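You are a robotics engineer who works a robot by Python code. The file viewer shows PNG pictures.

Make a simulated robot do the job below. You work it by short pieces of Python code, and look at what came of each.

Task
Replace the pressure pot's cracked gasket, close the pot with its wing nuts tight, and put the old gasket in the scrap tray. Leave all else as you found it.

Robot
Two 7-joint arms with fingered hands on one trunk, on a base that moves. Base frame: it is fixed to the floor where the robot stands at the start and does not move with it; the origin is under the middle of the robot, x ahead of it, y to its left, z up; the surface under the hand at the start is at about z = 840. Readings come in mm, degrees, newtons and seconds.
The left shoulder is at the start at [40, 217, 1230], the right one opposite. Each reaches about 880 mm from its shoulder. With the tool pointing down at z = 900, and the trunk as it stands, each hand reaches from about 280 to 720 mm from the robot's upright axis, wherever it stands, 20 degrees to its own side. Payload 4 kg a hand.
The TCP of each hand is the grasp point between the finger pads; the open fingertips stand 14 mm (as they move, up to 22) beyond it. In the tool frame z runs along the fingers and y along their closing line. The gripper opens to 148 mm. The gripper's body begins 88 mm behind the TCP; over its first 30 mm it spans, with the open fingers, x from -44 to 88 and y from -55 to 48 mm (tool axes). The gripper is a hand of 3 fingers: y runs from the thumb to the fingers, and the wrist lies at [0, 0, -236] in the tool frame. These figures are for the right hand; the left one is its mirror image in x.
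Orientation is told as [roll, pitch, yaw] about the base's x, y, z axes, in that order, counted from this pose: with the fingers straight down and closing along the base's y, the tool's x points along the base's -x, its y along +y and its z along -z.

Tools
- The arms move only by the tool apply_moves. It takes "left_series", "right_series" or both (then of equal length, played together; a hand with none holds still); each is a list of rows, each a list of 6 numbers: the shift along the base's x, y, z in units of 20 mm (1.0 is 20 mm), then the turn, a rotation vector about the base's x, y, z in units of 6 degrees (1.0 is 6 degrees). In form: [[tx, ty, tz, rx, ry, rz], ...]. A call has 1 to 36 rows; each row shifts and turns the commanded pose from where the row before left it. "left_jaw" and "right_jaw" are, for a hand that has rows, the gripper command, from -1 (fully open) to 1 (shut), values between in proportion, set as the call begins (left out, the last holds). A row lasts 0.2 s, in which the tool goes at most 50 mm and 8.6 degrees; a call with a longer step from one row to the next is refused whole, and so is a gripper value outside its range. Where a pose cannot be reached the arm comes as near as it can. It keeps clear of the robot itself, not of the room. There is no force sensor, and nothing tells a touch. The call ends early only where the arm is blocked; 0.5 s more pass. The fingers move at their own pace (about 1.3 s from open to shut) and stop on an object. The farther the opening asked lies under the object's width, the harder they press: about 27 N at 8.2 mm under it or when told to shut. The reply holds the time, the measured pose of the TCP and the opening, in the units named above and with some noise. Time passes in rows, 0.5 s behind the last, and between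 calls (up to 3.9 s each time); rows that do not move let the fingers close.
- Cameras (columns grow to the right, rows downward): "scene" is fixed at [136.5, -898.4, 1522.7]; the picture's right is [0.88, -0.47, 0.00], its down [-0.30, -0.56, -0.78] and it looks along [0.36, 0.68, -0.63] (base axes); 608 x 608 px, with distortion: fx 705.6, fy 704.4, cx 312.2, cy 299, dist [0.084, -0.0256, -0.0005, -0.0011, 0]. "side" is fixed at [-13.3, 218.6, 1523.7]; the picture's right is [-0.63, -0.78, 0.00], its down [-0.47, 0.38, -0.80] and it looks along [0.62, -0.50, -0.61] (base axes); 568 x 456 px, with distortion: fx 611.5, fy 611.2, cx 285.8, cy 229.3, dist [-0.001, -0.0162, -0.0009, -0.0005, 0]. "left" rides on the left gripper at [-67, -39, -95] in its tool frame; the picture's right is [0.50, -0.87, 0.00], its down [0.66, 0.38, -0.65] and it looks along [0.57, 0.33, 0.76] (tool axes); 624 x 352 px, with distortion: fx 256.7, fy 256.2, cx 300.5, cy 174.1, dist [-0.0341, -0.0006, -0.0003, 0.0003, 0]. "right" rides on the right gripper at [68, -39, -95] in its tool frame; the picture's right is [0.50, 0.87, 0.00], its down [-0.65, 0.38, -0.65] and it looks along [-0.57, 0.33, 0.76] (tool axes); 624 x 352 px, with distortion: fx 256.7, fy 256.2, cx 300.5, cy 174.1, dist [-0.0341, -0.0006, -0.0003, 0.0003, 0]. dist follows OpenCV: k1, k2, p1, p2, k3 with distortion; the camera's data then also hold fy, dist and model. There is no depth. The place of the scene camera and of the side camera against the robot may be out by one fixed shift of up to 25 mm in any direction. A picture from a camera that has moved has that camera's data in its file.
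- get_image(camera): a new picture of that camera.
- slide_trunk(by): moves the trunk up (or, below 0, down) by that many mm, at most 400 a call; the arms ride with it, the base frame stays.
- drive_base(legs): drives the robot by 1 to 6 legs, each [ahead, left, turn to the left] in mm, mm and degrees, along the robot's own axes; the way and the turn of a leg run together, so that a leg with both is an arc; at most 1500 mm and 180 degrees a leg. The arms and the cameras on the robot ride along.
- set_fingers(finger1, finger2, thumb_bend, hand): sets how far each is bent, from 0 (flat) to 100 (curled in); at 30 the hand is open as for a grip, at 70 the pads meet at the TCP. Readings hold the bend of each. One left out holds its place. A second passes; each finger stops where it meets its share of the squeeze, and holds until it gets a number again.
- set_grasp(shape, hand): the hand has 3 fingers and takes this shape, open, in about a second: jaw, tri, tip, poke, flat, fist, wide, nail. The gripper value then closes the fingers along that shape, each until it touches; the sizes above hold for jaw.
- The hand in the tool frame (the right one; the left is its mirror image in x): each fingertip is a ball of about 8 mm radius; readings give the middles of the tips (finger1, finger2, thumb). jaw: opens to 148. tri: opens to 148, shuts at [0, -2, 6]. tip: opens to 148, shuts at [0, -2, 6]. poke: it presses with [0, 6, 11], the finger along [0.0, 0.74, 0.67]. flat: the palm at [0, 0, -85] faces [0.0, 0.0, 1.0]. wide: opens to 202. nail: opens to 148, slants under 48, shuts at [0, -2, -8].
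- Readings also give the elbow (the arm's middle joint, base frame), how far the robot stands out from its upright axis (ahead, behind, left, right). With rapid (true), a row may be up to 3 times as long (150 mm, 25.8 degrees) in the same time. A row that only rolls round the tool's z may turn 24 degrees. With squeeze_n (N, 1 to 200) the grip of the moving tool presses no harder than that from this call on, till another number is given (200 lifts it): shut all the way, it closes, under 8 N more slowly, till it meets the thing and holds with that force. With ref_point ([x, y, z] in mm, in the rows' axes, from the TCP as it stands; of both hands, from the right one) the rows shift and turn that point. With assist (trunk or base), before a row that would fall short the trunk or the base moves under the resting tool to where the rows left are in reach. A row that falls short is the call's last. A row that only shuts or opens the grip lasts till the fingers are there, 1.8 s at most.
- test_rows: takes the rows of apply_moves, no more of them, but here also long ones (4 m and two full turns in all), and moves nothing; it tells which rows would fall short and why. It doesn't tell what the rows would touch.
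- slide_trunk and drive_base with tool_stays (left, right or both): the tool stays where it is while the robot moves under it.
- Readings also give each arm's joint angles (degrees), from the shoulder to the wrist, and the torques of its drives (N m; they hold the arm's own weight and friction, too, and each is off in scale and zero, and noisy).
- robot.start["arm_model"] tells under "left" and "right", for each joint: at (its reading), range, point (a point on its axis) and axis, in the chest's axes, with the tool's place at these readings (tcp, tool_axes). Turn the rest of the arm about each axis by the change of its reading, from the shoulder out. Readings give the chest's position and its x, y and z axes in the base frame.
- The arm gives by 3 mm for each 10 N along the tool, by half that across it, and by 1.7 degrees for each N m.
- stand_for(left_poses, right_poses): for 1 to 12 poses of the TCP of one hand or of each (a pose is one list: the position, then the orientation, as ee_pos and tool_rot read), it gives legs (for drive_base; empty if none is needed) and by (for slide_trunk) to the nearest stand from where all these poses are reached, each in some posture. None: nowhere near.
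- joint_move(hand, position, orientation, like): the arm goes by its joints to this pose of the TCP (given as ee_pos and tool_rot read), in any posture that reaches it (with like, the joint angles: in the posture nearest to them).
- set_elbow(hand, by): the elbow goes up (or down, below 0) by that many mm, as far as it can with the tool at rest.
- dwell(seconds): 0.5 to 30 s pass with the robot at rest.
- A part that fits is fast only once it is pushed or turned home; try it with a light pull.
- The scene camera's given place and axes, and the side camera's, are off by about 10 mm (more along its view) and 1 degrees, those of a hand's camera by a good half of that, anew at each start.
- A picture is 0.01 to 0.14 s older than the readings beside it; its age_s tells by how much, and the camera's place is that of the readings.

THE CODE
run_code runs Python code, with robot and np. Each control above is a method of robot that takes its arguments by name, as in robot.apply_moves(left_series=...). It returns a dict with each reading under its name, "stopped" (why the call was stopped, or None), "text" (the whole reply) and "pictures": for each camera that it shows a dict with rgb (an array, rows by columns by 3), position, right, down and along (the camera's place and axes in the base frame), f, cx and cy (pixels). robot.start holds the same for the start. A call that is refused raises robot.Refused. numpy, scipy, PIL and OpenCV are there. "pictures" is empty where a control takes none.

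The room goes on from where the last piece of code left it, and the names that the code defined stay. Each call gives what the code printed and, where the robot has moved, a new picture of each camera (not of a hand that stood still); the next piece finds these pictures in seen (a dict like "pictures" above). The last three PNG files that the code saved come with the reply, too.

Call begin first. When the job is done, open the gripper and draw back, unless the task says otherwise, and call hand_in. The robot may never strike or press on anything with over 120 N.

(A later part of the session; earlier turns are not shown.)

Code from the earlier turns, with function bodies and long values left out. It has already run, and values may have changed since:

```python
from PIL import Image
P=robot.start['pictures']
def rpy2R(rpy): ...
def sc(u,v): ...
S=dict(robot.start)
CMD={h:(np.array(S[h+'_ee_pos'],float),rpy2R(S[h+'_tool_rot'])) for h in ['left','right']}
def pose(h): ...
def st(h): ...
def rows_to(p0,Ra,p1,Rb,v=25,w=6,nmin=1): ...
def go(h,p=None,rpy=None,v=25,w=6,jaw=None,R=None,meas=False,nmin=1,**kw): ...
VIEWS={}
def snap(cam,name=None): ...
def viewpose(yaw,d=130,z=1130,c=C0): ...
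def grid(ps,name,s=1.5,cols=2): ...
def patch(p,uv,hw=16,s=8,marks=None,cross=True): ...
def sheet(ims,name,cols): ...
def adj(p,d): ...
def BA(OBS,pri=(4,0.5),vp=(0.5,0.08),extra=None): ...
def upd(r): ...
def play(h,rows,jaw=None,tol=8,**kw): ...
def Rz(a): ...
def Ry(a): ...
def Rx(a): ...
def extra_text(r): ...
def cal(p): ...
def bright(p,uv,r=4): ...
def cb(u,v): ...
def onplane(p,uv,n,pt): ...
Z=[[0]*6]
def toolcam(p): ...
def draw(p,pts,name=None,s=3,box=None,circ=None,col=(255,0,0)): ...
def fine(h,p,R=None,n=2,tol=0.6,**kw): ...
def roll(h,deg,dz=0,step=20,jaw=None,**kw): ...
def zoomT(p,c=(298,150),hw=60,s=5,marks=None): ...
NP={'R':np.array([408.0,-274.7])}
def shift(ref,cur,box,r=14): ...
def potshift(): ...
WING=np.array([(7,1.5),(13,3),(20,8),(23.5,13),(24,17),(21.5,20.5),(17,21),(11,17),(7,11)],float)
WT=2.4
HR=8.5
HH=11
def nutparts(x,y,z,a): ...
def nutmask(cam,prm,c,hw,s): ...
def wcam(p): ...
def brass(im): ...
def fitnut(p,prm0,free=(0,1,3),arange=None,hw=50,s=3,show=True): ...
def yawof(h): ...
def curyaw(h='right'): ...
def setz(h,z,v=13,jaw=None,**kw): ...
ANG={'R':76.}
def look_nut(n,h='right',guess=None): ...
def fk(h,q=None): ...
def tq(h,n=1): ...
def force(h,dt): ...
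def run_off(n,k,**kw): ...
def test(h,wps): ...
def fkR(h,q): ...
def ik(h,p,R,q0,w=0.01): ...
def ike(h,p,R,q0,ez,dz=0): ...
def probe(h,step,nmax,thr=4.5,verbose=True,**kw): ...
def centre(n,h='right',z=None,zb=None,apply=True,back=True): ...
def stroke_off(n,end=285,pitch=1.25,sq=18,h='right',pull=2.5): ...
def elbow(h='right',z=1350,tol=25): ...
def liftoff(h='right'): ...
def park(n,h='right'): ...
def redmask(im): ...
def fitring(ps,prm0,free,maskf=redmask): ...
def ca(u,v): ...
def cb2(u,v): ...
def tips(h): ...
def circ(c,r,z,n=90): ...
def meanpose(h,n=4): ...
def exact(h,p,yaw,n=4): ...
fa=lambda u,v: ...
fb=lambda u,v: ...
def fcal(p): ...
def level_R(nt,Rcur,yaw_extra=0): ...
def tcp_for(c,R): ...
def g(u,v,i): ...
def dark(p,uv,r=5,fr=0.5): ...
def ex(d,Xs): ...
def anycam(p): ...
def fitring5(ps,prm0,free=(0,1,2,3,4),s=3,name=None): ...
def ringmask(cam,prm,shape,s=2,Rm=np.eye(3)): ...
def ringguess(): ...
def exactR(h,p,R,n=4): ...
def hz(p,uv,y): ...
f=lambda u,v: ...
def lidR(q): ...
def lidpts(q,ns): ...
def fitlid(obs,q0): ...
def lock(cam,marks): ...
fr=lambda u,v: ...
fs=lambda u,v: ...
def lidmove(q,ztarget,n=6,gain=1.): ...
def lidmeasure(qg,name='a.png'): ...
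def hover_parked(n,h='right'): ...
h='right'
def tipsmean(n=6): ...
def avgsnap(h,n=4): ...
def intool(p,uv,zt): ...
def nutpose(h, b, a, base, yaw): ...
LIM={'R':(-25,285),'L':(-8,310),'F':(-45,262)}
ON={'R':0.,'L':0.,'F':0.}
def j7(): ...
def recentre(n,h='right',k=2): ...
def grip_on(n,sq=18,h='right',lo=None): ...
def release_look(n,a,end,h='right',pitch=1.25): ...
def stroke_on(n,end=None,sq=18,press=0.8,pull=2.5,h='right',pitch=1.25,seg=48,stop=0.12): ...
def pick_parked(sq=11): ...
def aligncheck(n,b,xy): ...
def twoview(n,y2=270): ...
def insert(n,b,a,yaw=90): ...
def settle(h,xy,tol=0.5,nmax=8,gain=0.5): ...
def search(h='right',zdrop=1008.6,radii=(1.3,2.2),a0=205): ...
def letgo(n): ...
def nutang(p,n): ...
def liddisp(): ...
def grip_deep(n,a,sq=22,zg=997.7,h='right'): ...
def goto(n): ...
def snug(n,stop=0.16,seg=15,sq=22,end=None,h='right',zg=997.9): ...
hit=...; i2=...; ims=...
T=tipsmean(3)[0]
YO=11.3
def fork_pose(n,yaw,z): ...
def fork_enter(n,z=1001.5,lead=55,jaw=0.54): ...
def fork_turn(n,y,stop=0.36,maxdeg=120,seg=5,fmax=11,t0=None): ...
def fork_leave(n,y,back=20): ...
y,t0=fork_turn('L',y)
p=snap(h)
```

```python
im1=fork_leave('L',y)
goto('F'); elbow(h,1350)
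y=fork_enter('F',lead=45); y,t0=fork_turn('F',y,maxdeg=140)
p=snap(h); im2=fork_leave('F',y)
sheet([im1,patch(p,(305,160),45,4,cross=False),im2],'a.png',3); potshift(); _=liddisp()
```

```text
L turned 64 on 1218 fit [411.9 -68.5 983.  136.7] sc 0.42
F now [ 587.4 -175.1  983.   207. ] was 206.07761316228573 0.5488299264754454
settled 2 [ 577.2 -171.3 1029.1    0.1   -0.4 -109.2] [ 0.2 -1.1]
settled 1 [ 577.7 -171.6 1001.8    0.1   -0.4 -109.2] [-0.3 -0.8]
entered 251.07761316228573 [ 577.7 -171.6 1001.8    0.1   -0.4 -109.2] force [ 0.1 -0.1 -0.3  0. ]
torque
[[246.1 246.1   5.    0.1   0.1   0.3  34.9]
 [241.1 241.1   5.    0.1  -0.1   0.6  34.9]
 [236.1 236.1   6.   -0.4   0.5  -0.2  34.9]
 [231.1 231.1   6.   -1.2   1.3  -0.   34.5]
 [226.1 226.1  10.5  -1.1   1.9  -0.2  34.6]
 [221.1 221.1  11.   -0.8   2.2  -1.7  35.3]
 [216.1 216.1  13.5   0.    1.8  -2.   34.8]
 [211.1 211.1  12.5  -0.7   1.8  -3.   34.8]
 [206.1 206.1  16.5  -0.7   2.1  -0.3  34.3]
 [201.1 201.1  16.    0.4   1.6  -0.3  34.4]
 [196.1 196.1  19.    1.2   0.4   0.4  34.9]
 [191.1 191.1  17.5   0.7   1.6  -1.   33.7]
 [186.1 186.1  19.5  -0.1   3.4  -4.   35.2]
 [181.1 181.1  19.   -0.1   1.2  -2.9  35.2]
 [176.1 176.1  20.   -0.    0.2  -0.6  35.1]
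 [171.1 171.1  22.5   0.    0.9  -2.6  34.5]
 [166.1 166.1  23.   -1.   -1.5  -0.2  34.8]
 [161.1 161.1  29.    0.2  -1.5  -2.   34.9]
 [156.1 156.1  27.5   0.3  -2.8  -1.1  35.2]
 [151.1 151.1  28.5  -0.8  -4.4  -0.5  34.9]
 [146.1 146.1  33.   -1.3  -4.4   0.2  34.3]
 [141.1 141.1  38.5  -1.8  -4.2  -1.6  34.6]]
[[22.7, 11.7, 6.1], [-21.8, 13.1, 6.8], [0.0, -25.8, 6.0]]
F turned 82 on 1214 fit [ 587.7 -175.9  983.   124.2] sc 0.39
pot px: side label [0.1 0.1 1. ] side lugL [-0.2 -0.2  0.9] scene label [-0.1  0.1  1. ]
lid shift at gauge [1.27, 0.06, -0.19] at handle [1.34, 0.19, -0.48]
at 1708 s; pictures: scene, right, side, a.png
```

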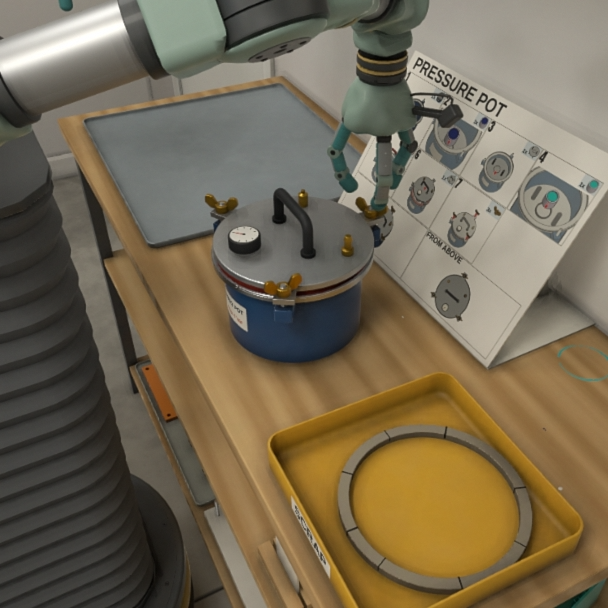

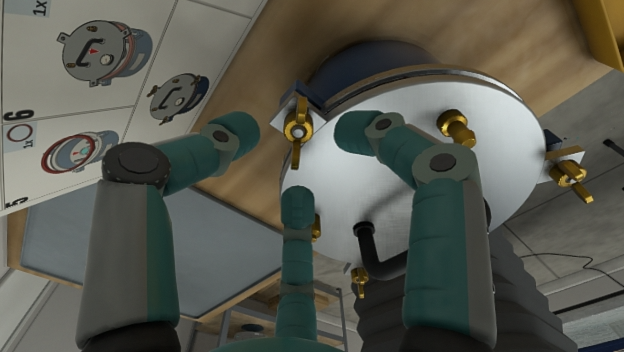

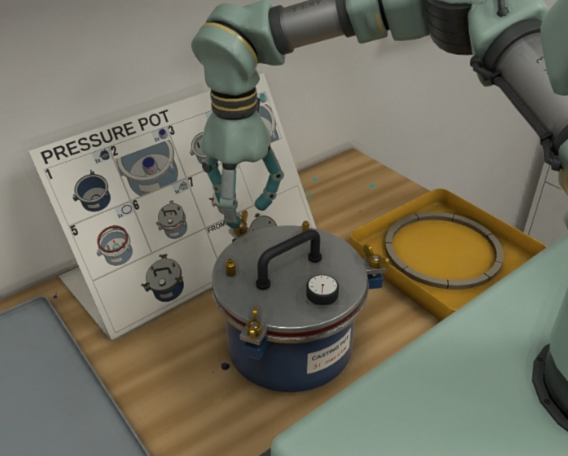

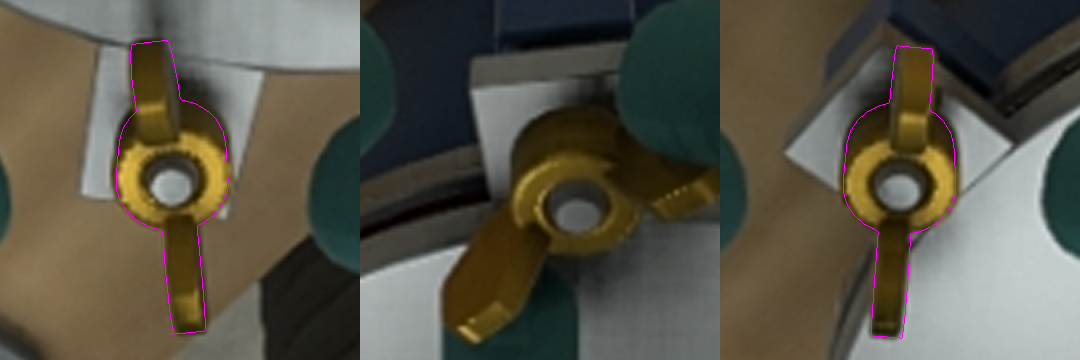

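```python
goto('R'); elbow(h,1350)
y=fork_enter('R',lead=45); y,t0=fork_turn('R',y,maxdeg=140,stop=0.5)
p=snap(h); im2=fork_leave('R',y)
sheet([patch(p,(305,160),45,4,cross=False),im2],'a.png',2); potshift(); _=liddisp()
```

```text
R now [ 407.9 -275.   983.    -3.6] was -4.474980770694078 0.6568032852846951
settled 0 [ 399.8 -266.8 1027.7    0.     0.  -139.9] [0.8 0.2]
settled 2 [ 399.3 -266.9 1000.6    0.     0.  -139.9] [1.4 0.3]
entered 220.52501922930594 [ 399.3 -266.9 1000.6    0.     0.  -139.9] force [0.1 0.2 0.2 0. ]
torque
[[215.5 215.5   1.5  -0.1   0.1   0.1  34.2]
 [210.5 210.5   4.5   0.1   0.1  -0.   34.2]
 [205.5 205.5   6.    0.3   1.   -0.6  34.3]
 [200.5 200.5   6.   -0.5   1.2  -0.9  34.6]
 [195.5 195.5  15.    0.8   0.8   0.1  34.4]
 [190.5 190.5  18.    0.5  -0.1   2.4  34.5]
 [185.5 185.5  24.    0.5   0.4   1.9  34.2]
 [180.5 180.5  19.5   1.1   0.2   0.3  34.5]
 [175.5 175.5  24.5   0.6   0.1   1.4  34.4]
 [170.5 170.5  30.5   1.9   1.    0.5  34. ]
 [165.5 165.5  27.5   1.6   0.1   0.6  35.3]
 [160.5 160.5  35.    0.   -0.3   0.7  35.2]
 [155.5 155.5  35.    0.5  -0.7   1.2  33.9]
 [150.5 150.5  36.   -0.7  -1.7   2.   34.9]
 [145.5 145.5  39.   -1.9  -2.7   1.3  34.6]
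 [140.5 140.5  41.   -1.9  -2.6   1.3  34.4]
 [135.5 135.5  43.5  -0.5  -3.7  -0.2  34.4]
 [130.5 130.5  44.5  -1.2  -2.8  -0.1  34.6]
 [125.5 125.5  47.   -1.8  -2.6   0.3  34.6]
 [120.5 120.5  49.5  -2.8  -3.    0.8  34.8]
 [115.5 115.5  50.5  -1.8  -3.6   0.9  33.9]]
[[21.9, 12.2, 6.0], [-22.5, 12.5, 6.1], [0.7, -24.6, 5.8]]
R turned 76 on 1248 fit [ 408.8 -275.7  983.    99.9] sc 0.27
pot px: side label [0.  0.1 1. ] side lugL [-0.3 -0.2  1. ] scene label [-0.1  0.1  1. ]
lid shift at gauge [1.46, 0.06, -0.49] at handle [-0.69, 2.58, 3.07]
at 1768 s; pictures: scene, right, side, a.png
```

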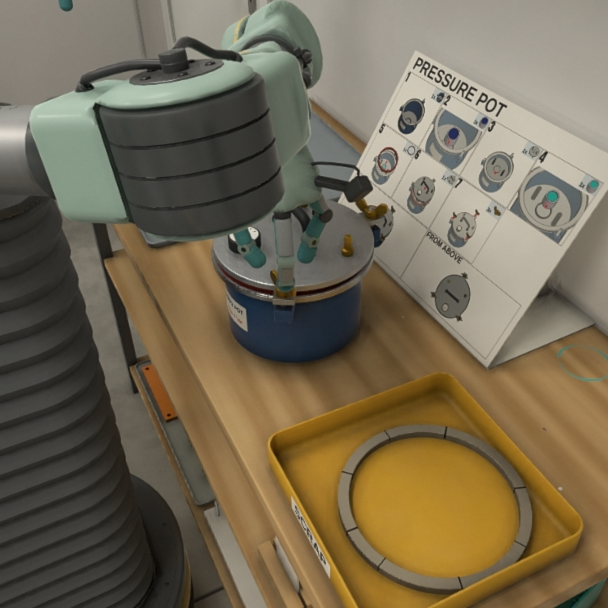

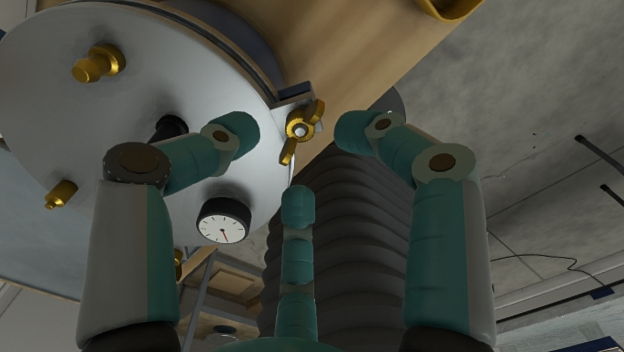

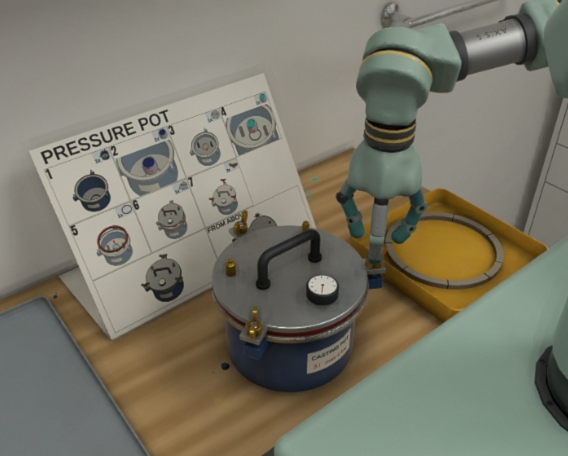

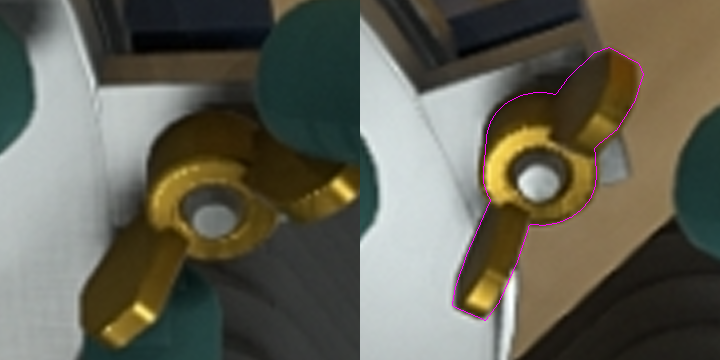

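```python
goto('L'); elbow(h,1350)
y=fork_enter('L',lead=42); y,t0=fork_turn('L',y,maxdeg=100,stop=0.62,fmax=10)
p=snap(h); im2=fork_leave('L',y)
sheet([patch(p,(305,160),45,4,cross=False),im2],'a.png',2); potshift(); _=liddisp()
```

```text
L now [411.3 -69.6 983.  136.2] was 136.67176953063563 0.34513205796017277
settled 2 [ 411.2  -57.9 1027.1    0.4   -0.2  178.3] [-0.2 -0.3]
settled 0 [ 411.2  -57.8 1001.     0.4   -0.2  178.3] [-0.2 -0.4]
entered 178.67176953063563 [ 411.2  -57.8 1001.     0.4   -0.2  178.3] force [ 0.   0.2 -0.3 -0. ]
torque
[[173.7 173.7   4.   -0.2   0.2   0.1  33.1]
 [168.7 168.7   4.5   0.3   0.7  -0.4  33. ]
 [163.7 163.7   6.5   1.5   1.3  -1.2  33. ]
 [158.7 158.7  12.    2.4   2.3  -0.   32.3]
 [153.7 153.7  17.5   3.2   2.5  -0.5  32.8]
 [148.7 148.7  32.5   5.9   3.8  -1.7  33.2]
 [143.7 143.7  43.5   5.4   3.6  -1.4  32.8]
 [138.7 138.7  45.5   4.7   3.7  -2.4  33.9]
 [133.7 133.7  46.    5.1   3.9  -2.8  33.9]
 [128.7 128.7  48.    4.    3.9  -1.9  33.1]
 [123.7 123.7  52.5   6.3   3.2  -1.8  33.1]
 [118.7 118.7  48.    5.    2.1  -1.8  32.9]
 [113.7 113.7  53.    4.9   3.5  -3.8  33.8]
 [108.7 108.7  57.    4.9   1.9  -1.1  33.4]
 [103.7 103.7  58.5   5.7   1.9  -1.3  33.6]
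 [ 98.7  98.7  60.5   6.1   1.3  -1.   33. ]
 [ 93.7  93.7  70.5   6.9   2.3  -4.3  33.4]]
[[22.7, 12.1, 5.8], [-21.8, 14.0, 5.0], [0.3, -25.6, 6.2]]
L turned 55 on 1273 fit [411.5 -68.6 983.   82. ] sc 0.56
pot px: side label [0.1 0.2 1. ] side lugL [-0.3 -0.1  0.9] scene label [-0.1  0.1  1. ]
lid shift at gauge [1.18, 0.1, -0.28] at handle [0.98, -0.02, -0.64]
at 1822 s; pictures: scene, right, side, a.png
```

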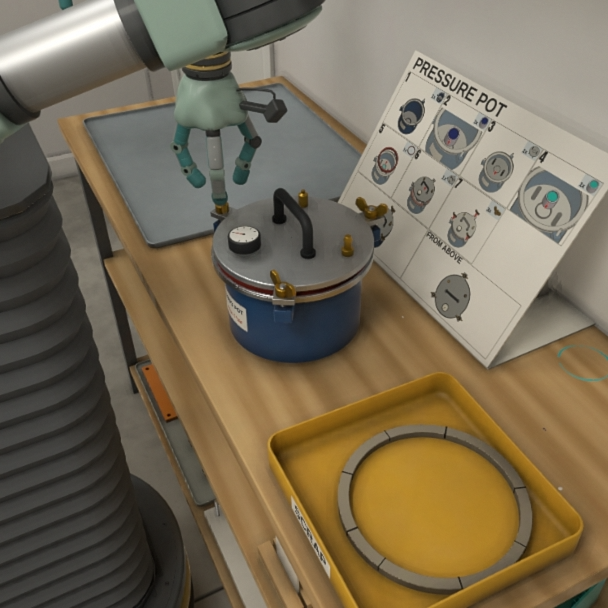

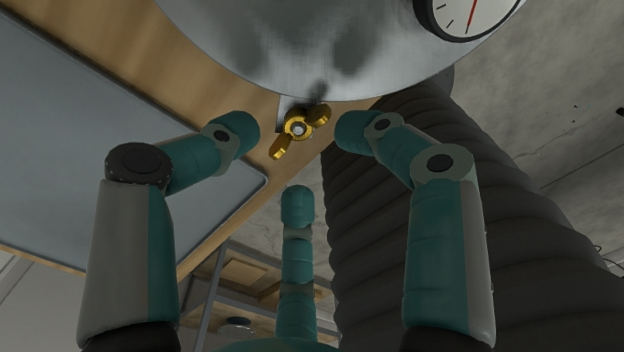

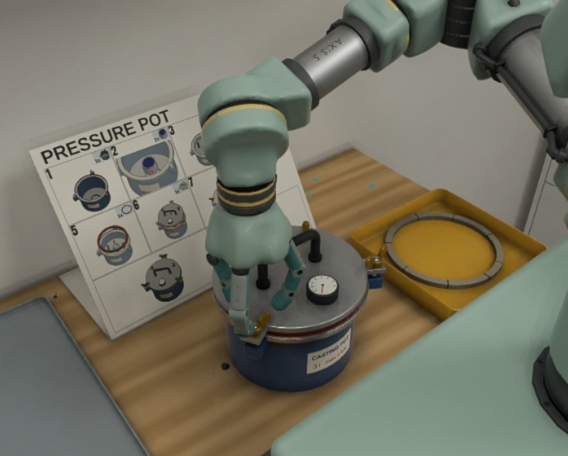

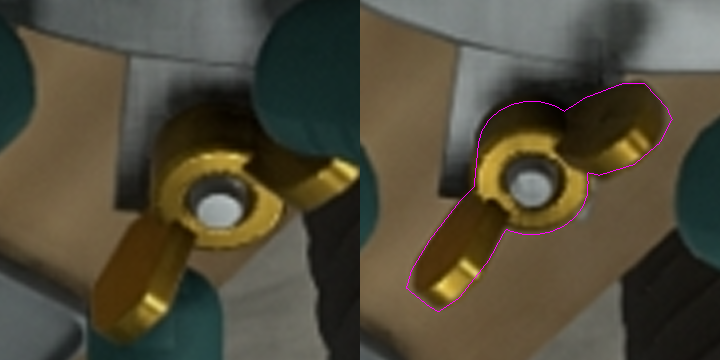

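```python
goto('F'); elbow(h,1350)
y=fork_enter('F',lead=42); y,t0=fork_turn('F',y,maxdeg=90,stop=0.76,fmax=10,seg=4)
p=snap(h); im2=fork_leave('F',y)
sheet([patch(p,(305,160),45,4,cross=False),im2],'a.png',2); potshift(); _=liddisp()
```

```text
F now [ 588.8 -176.8  983.   121.6] was 124.20066848588965 0.4266538641994513
settled 2 [ 591.7 -164.7 1028.3   -0.1   -0.2  165.8] [-0.9 -0.4]
settled 0 [ 590.9 -165.4 1000.    -0.1   -0.2  165.8] [-0.1  0.3]
entered 166.20066848588965 [ 590.9 -165.4 1000.    -0.1   -0.2  165.8] force [ 0.2  0.2 -0.3 -0. ]
range
[[162.2 162.2   4.   -0.2   0.1  -0.1  33.9]
 [158.2 158.2   3.   -0.1   0.1  -0.6  33.9]
 [154.2 154.2   7.    0.    0.4   0.3  33.9]
 [150.2 150.2   8.    1.3   0.7  -0.1  33.8]
 [146.2 146.2   9.5   2.2   0.9  -0.4  34. ]
 [142.2 142.2   7.5   1.9   0.3   0.1  34.7]
 [138.2 138.2  14.5   2.7   1.4   0.1  34.4]
 [134.2 134.2  31.5   4.2   2.2   0.   34.6]
 [130.2 130.2  39.    4.2   0.9  -0.3  34.3]
 [126.2 126.2  42.5   3.7   0.4   0.1  34.3]
 [122.2 122.2  39.5   3.5  -0.    0.2  35. ]
 [118.2 118.2  41.    2.3  -0.1   1.6  33.8]
 [114.2 114.2  47.5   3.6  -0.5   0.5  34.6]
 [110.2 110.2  51.    4.2  -0.4  -0.2  34.7]
 [106.2 106.2  47.    4.   -1.    0.5  34.3]
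 [102.2 102.2  50.    3.9  -0.2   0.1  34. ]
 [ 98.2  98.2  53.    4.1  -0.4   0.1  34.4]
 [ 94.2  94.2  55.    4.7  -0.4  -1.2  33.5]
 [ 90.2  90.2  56.5   4.9   0.   -0.   34.3]
 [ 86.2  86.2  60.    4.2  -0.1   0.5  34. ]
 [ 82.2  82.2  59.    4.6   0.1  -2.   34.7]
 [ 78.2  78.2  65.5   4.3  -0.9   0.4  34.5]
 [ 74.2  74.2  66.5   3.2  -0.8   0.6  33.6]]
[[20.6, 12.2, 5.8], [-22.8, 12.8, 5.2], [-0.8, -25.1, 6.2]]
F turned 61 on 1276 fit [ 587.  -176.1  983.    62.8] sc 0.59
pot px: side label [0.1 0.2 1. ] side lugL [-0.6 -0.4  0.9] scene label [-0.3  0.2  1. ]
lid shift at gauge [1.16, 0.32, -0.27] at handle [1.25, 0.2, -0.63]
at 1884 s; pictures: scene, right, side, a.png
```

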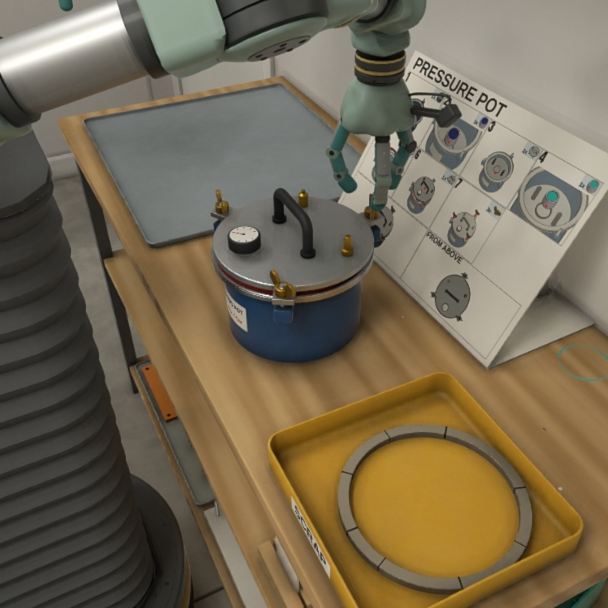

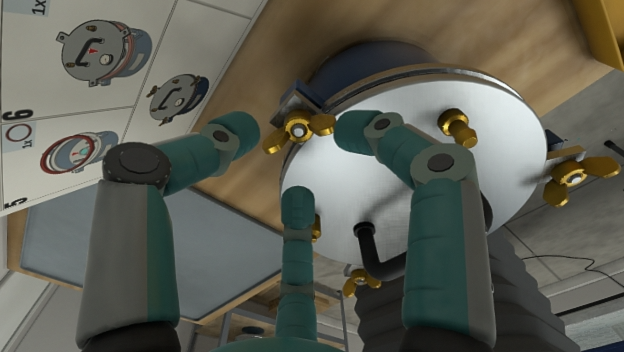

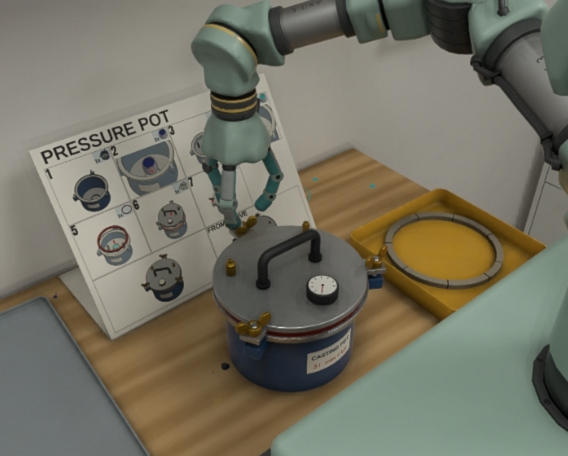

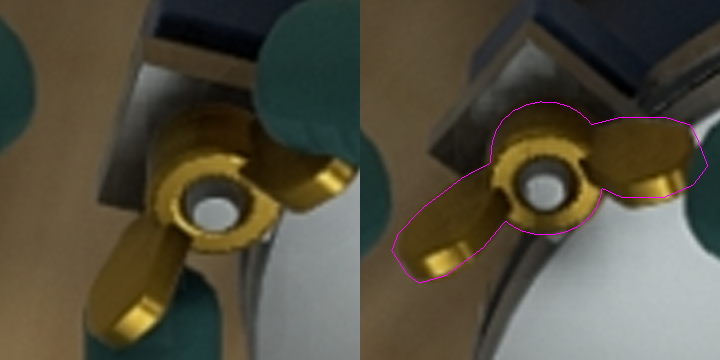

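```python
goto('R'); elbow(h,1350)
y=fork_enter('R',lead=42); y,t0=fork_turn('R',y,maxdeg=75,stop=0.65,fmax=10,seg=4)
p=snap(h); im2=fork_leave('R',y)
sheet([patch(p,(305,160),45,4,cross=False),im2],'a.png',2); potshift()
```

```text
R now [ 407.6 -275.5  983.   100.9] was 99.9084066115176 0.3369406399526633
settled 2 [ 414.4 -266.4 1028.7    0.2   -0.2  141.3] [0.5 0.1]
settled 0 [ 415.2 -265.8 1000.3    0.2   -0.2  141.3] [-0.2 -0.5]
entered 141.9084066115176 [ 415.2 -265.8 1000.3    0.2   -0.2  141.3] force [ 0.4 -0.  -0.1 -0. ]
torque
[[137.9 137.9   5.   -0.3  -0.4   0.3  34.7]
 [133.9 133.9   6.5  -0.    0.   -0.1  34.7]
 [129.9 129.9   6.    0.9   0.6  -0.6  34.7]
 [125.9 125.9   8.5   0.9  -0.   -0.1  34.6]
 [121.9 121.9  10.   -0.1  -0.4   0.7  33.6]
 [117.9 117.9  11.   -0.9  -0.4   0.4  33.9]
 [113.9 113.9  19.5   0.9  -0.4  -0.2  34.2]
 [109.9 109.9  33.5   2.5  -0.8  -0.3  34.5]
 [105.9 105.9  52.5   4.3  -0.7  -0.5  34.1]
 [101.9 101.9  59.5   3.6  -1.4  -0.3  34.3]
 [ 97.9  97.9  58.5   3.2  -1.   -0.3  33.7]
 [ 93.9  93.9  61.    3.7  -1.3  -0.3  33.7]
 [ 89.9  89.9  63.    4.2  -0.2  -1.2  33.7]
 [ 85.9  85.9  63.5   3.2  -0.8  -1.   33.7]
 [ 81.9  81.9  68.    3.2  -1.2  -0.8  34.1]]
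[[22.3, 12.0, 5.9], [-22.5, 13.4, 5.6], [-0.1, -25.0, 6.5]]
R turned 31 on 1279 fit [ 407.2 -274.7  983.    68.6] sc 0.55
pot px: side label [0.1 0.2 1. ] side lugL [-0.6 -0.3  0.9] scene label [-0.4  0.3  1. ]
at 1935 s; pictures: scene, right, side, a.png
```

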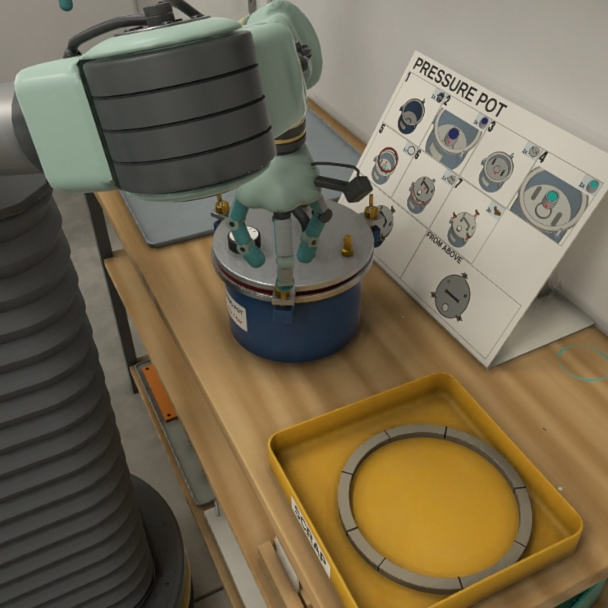

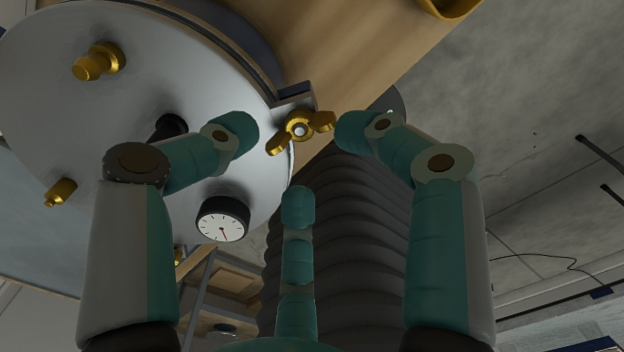

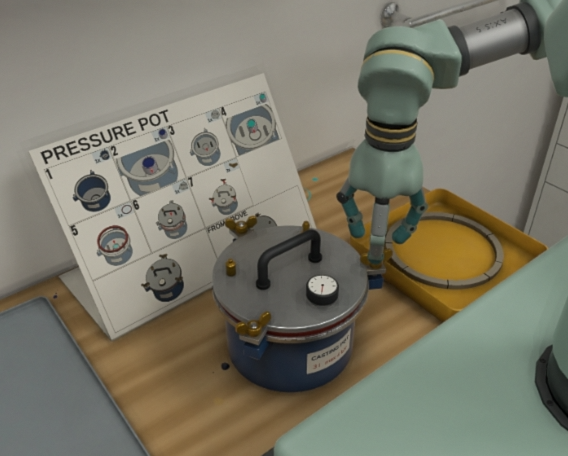

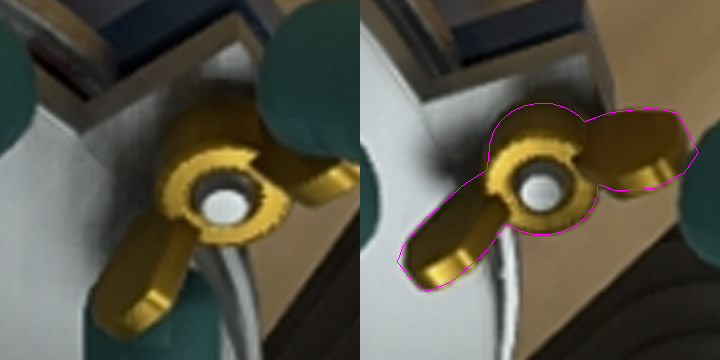

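```python
upd(robot.dwell(seconds=20))
fin={}
for n in 'RFL':
    goto(n); fin[n]=avgsnap(h,3)
ims=[patch(fin[n],(298,132),40,4,cross=False) for n in 'RFL']
sheet(ims,'a.png',3)
print([(k,v.get('cam'),np.round(v['tool'][0]).tolist() if 'tool' in v else None) for k,v in VIEWS.items()])
print(ON,ANG)
```

```text
R now [ 407.2 -275.9  983.    68.3] was 68.64188110828108 0.4894194501410462
F now [ 586.9 -174.7  983.    62.5] was 62.75955353622058 0.543789624699917
L now [411.5 -69.5 983.   82.1] was 82.02282432441505 0.49857328501370674
[('r1', 'right', [437.0, -231.0, 1122.0]), ('c-30', 'right', [363.0, -179.0, 1130.0]), ('s-30', 'scene', [363.0, -179.0, 1130.0]), ('d-30', 'side', [363.0, -179.0, 1130.0]), ('c30', 'right', [422.0, -275.0, 1130.0]), ('s30', 'scene', [422.0, -275.0, 1130.0]), ('d30', 'side', [422.0, -275.0, 1130.0]), ('c90', 'right', [530.0, -275.0, 1132.0]), ('s90', 'scene', [530.0, -275.0, 1132.0]), ('d90', 'side', [530.0, -275.0, 1132.0]), ('c150', 'right', [562.0, -222.0, 1132.0]), ('s150', 'scene', [562.0, -222.0, 1132.0]), ('d150', 'side', [562.0, -222.0, 1132.0]), ('t1', 'right', [468.0, -200.0, 1129.0]), ('t2', 'right', [469.0, -358.0, 1059.0]), ('f_jaw_0.5', 'right', [407.0, -272.0, 1069.0]), ('f_jaw_1', 'right', [407.0, -272.0, 1069.0]), ('f_tip_0.5', 'right', [407.0, -272.0, 1069.0]), ('f_tip_1', 'right', [407.0, -272.0, 1069.0]), ('f_nail_0.5', 'right', [407.0, -272.0, 1069.0]), ('f_nail_1', 'right', [407.0, -272.0, 1069.0]), ('ax0', 'right', [409.0, -273.0, 1027.0]), ('ax1', 'right', [409.0, -273.0, 1027.0]), ('ax2', 'right', [409.0, -273.0, 1027.0]), ('heldR', 'right', [407.0, -276.0, 1018.0]), ('g1', 'right', [514.0, 142.0, 1072.0]), ('g2', 'right', [520.0, 121.0, 1073.0]), ('g3', 'right', [521.0, 131.0, 978.0]), ('top0', 'right', [459.0, -175.0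, 1128.0]), ('lh1', 'left', [469.0, -174.0, 1063.0]), ('obs1', 'right', [470.0, -441.0, 1056.0]), ('lidheld0', 'left', [467.0, -173.0, 1026.0]), ('lid1_left', 'left', [468.0, -174.0, 1054.0]), ('lid1_right', 'right', [470.0, -441.0, 1056.0]), ('lid1_side', 'side', None), ('pot_side1', 'right', [471.0, -441.0, 1057.0]), ('top1', 'right', [460.0, -173.0, 1107.0]), ('tray1', 'right', [421.0, -499.0, 1077.0]), ('rimclose', 'right', [470.0, -174.0, 995.0]), ('top2', 'right', [460.0, -174.0, 1088.0]), ('pot_side2', 'right', [471.0, -346.0, 1038.0]), ('top3', 'right', [459.0, -174.0, 1099.0]), ('pot_side3', 'right', [470.0, -359.0, 1049.0]), ('oldring_side', 'side', None), ('oldring_scene', 'scene', None), ('lid_before_down', 'left', [471.0, 380.0, 1104.0]), ('lidrest0', 'left', [455.0, 446.0, 885.0]), ('L0', 'left', [531.0, 501.0, 1041.0]), ('L1', 'left', [472.0, 547.0, 1020.0]), ('L2', 'left', [372.0, 472.0, 1030.0]), ('L3', 'left', [519.0, 271.0, 1020.0]), ('L4', 'left', [561.0, 329.0, 999.0]), ('ringL', 'left', [577.0, 238.0, 866.0]), ('ringS', 'scene', None), ('ringR', 'right', [450.0, -130.0, 1106.0]), ('ringD', 'side', None), ('seat_side', 'right', [479.0, -420.0, 1065.0]), ('top4', 'right', [460.0, -174.0, 1088.0]), ('seat_left', 'right', [467.0, 11.0, 1001.0]), ('lid2_right', 'right', [470.0, -442.0, 1055.0]), ('lid2_side', 'side', None), ('lid2_left', 'left', [468.0, -173.0, 1063.0]), ('r.png', 'right', [386.0, 143.0, 889.0])]
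{'R': np.float64(1279.358118891719), 'L': np.float64(1272.559558521306), 'F': np.float64(1275.5971173206622)} {'R': np.float64(68.64188110828108), 'L': np.float64(82.02282432441505), 'F': np.float64(62.75955353622058)}
at 1973 s; pictures: scene, right, side, a.png
```

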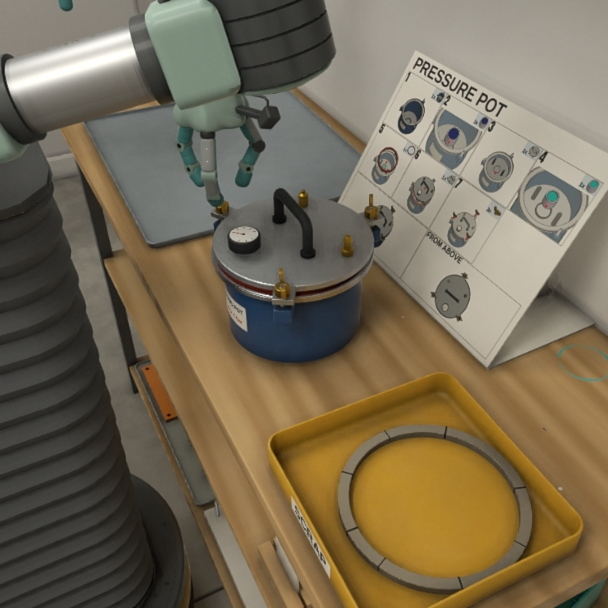

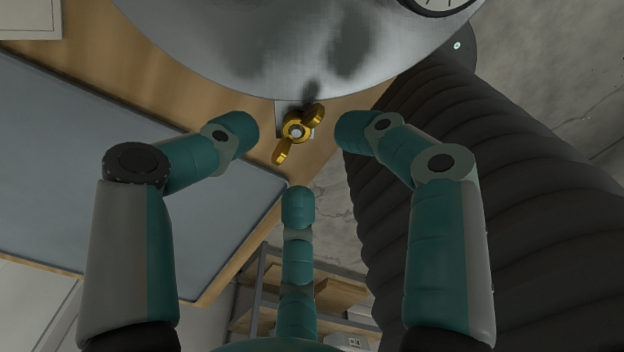

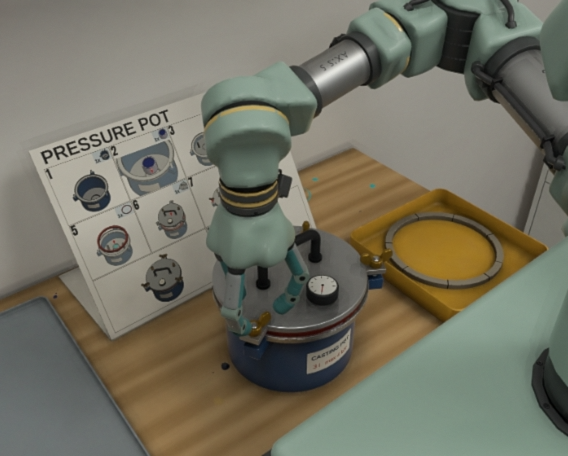

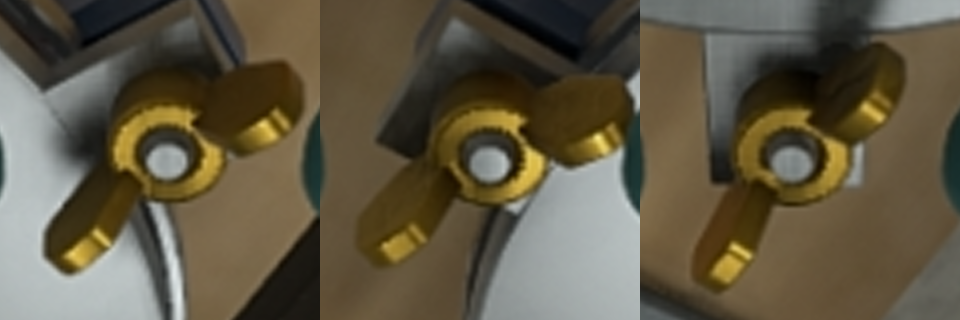

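```python
sheet([patch(VIEWS['ax0'],(298,130),25,8,cross=False),patch(VIEWS['ax1'],(298,130),25,8,cross=False),patch(fin['R'],(298,130),25,8,cross=False)],'b.png',3)
c=CMD[h][0]; go(h,[c[0],c[1],1120],[0,0,90],v=15)
play(h,Z,jaw=-1)
print(test(h,[([400,-250,1160],90),([370,-400,1170],90)]))
go(h,[400,-250,1160],[0,0,90],v=20); go(h,[370,-400,1170],[0,0,90],v=20); st(h); st('left')
a,b=liddisp(); potshift()
Image.fromarray(np.hstack([P['scene']['rgb'],a['rgb']])).save('c.png'); Image.fromarray(np.hstack([P['side']['rgb'],b['rgb']])).save('d.png')
```

```text
every row is in reach
right fingertips at the last pose, as now bent (base frame): [[331.0, -471.0, 1163.0], [331.0, -329.0, 1164.0], [455.0, -400.0, 1163.0]]
right t 1981.0 pos [373.8, -402.6, 1168.0] rot [0.0, -0.2, 89.9] w 147.2 q [141.0, 70.4, -118.7, 111.6, -114.0, 128.5, -6.6] tq [11.04, -8.06, 4.67, -2.49, -0.18, -0.05, 0.08]
left t 1981.0 pos [380.6, 449.9, 1145.4] rot [0.3, 0.1, 88.6] w 147.5 q [143.8, 73.9, -126.0, 106.7, -117.6, 127.3, -16.5] tq [7.38, -10.72, 6.86, -1.99, -0.14, -0.17, -0.05]
lid shift at gauge [1.12, 0.49, -0.3] at handle [1.08, 0.31, -0.62]
pot px: side label [0.  0.2 1. ] side lugL [-0.6 -0.3  0.9] scene label [-0.4  0.3  1. ]
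at 1981 s; pictures: scene, right, side, b.png, c.png, d.png
```

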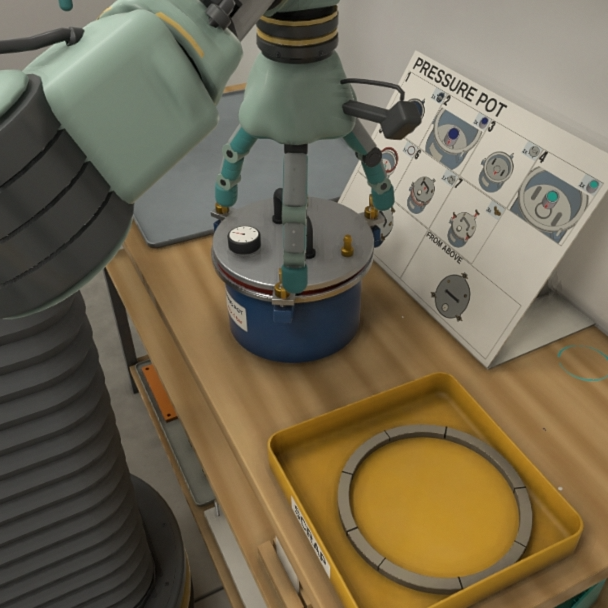

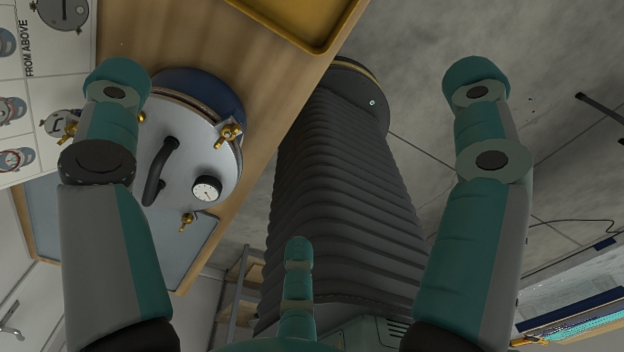

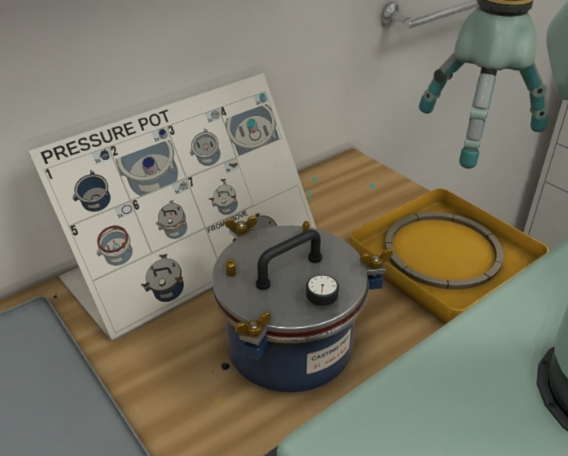

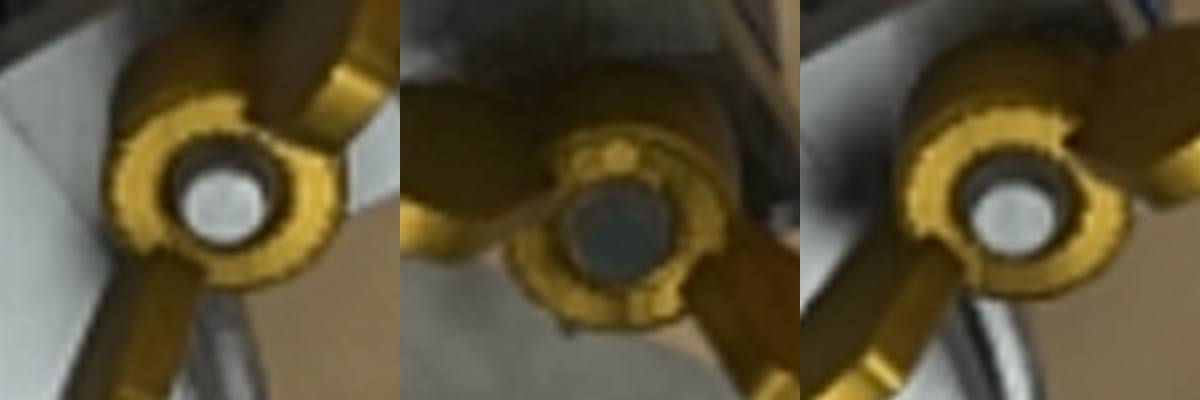

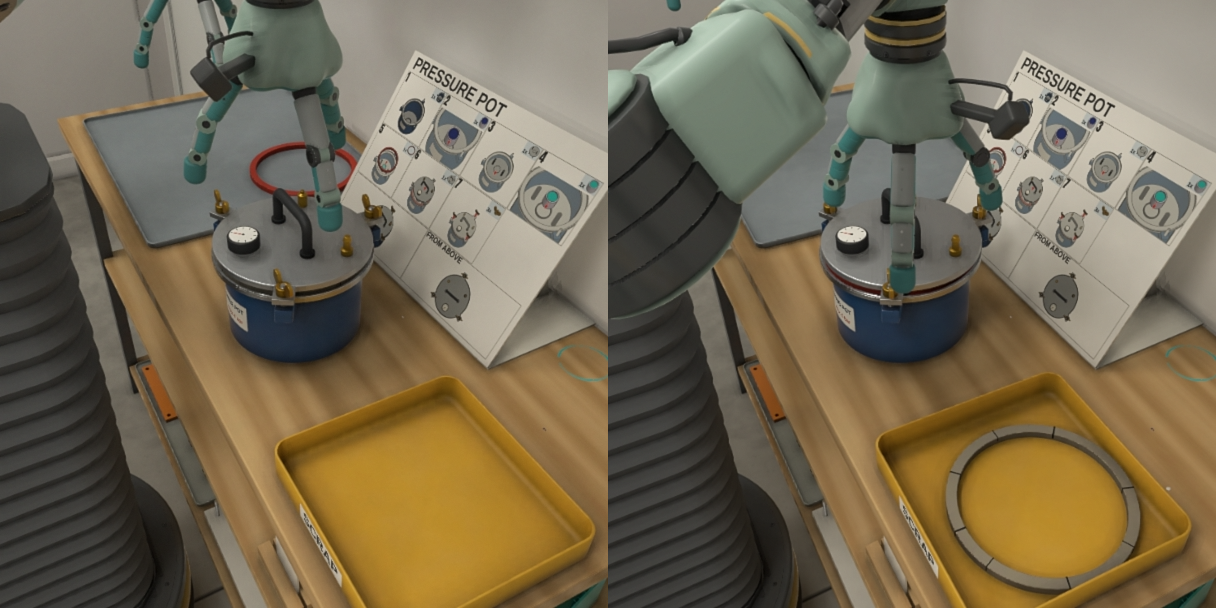

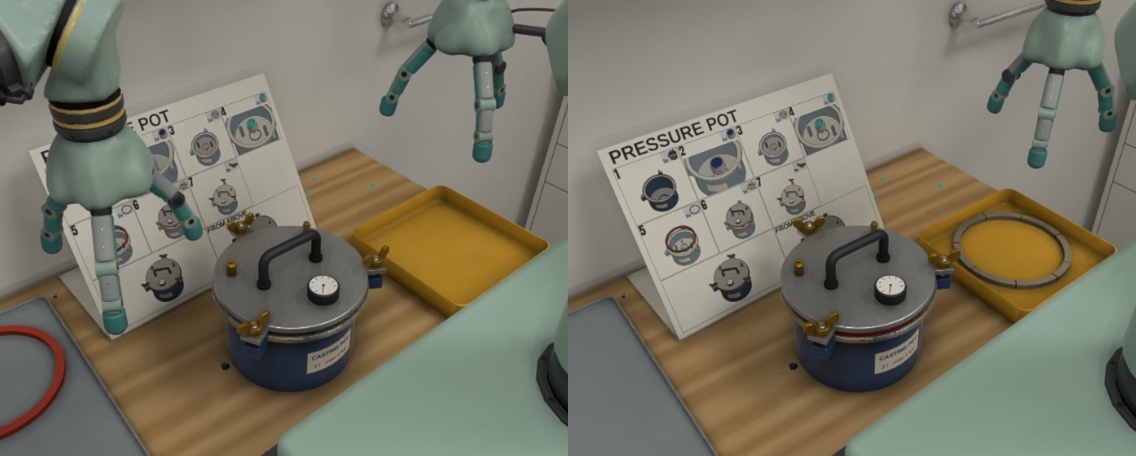

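Request:
hand_in()

```text
Handed in.
```

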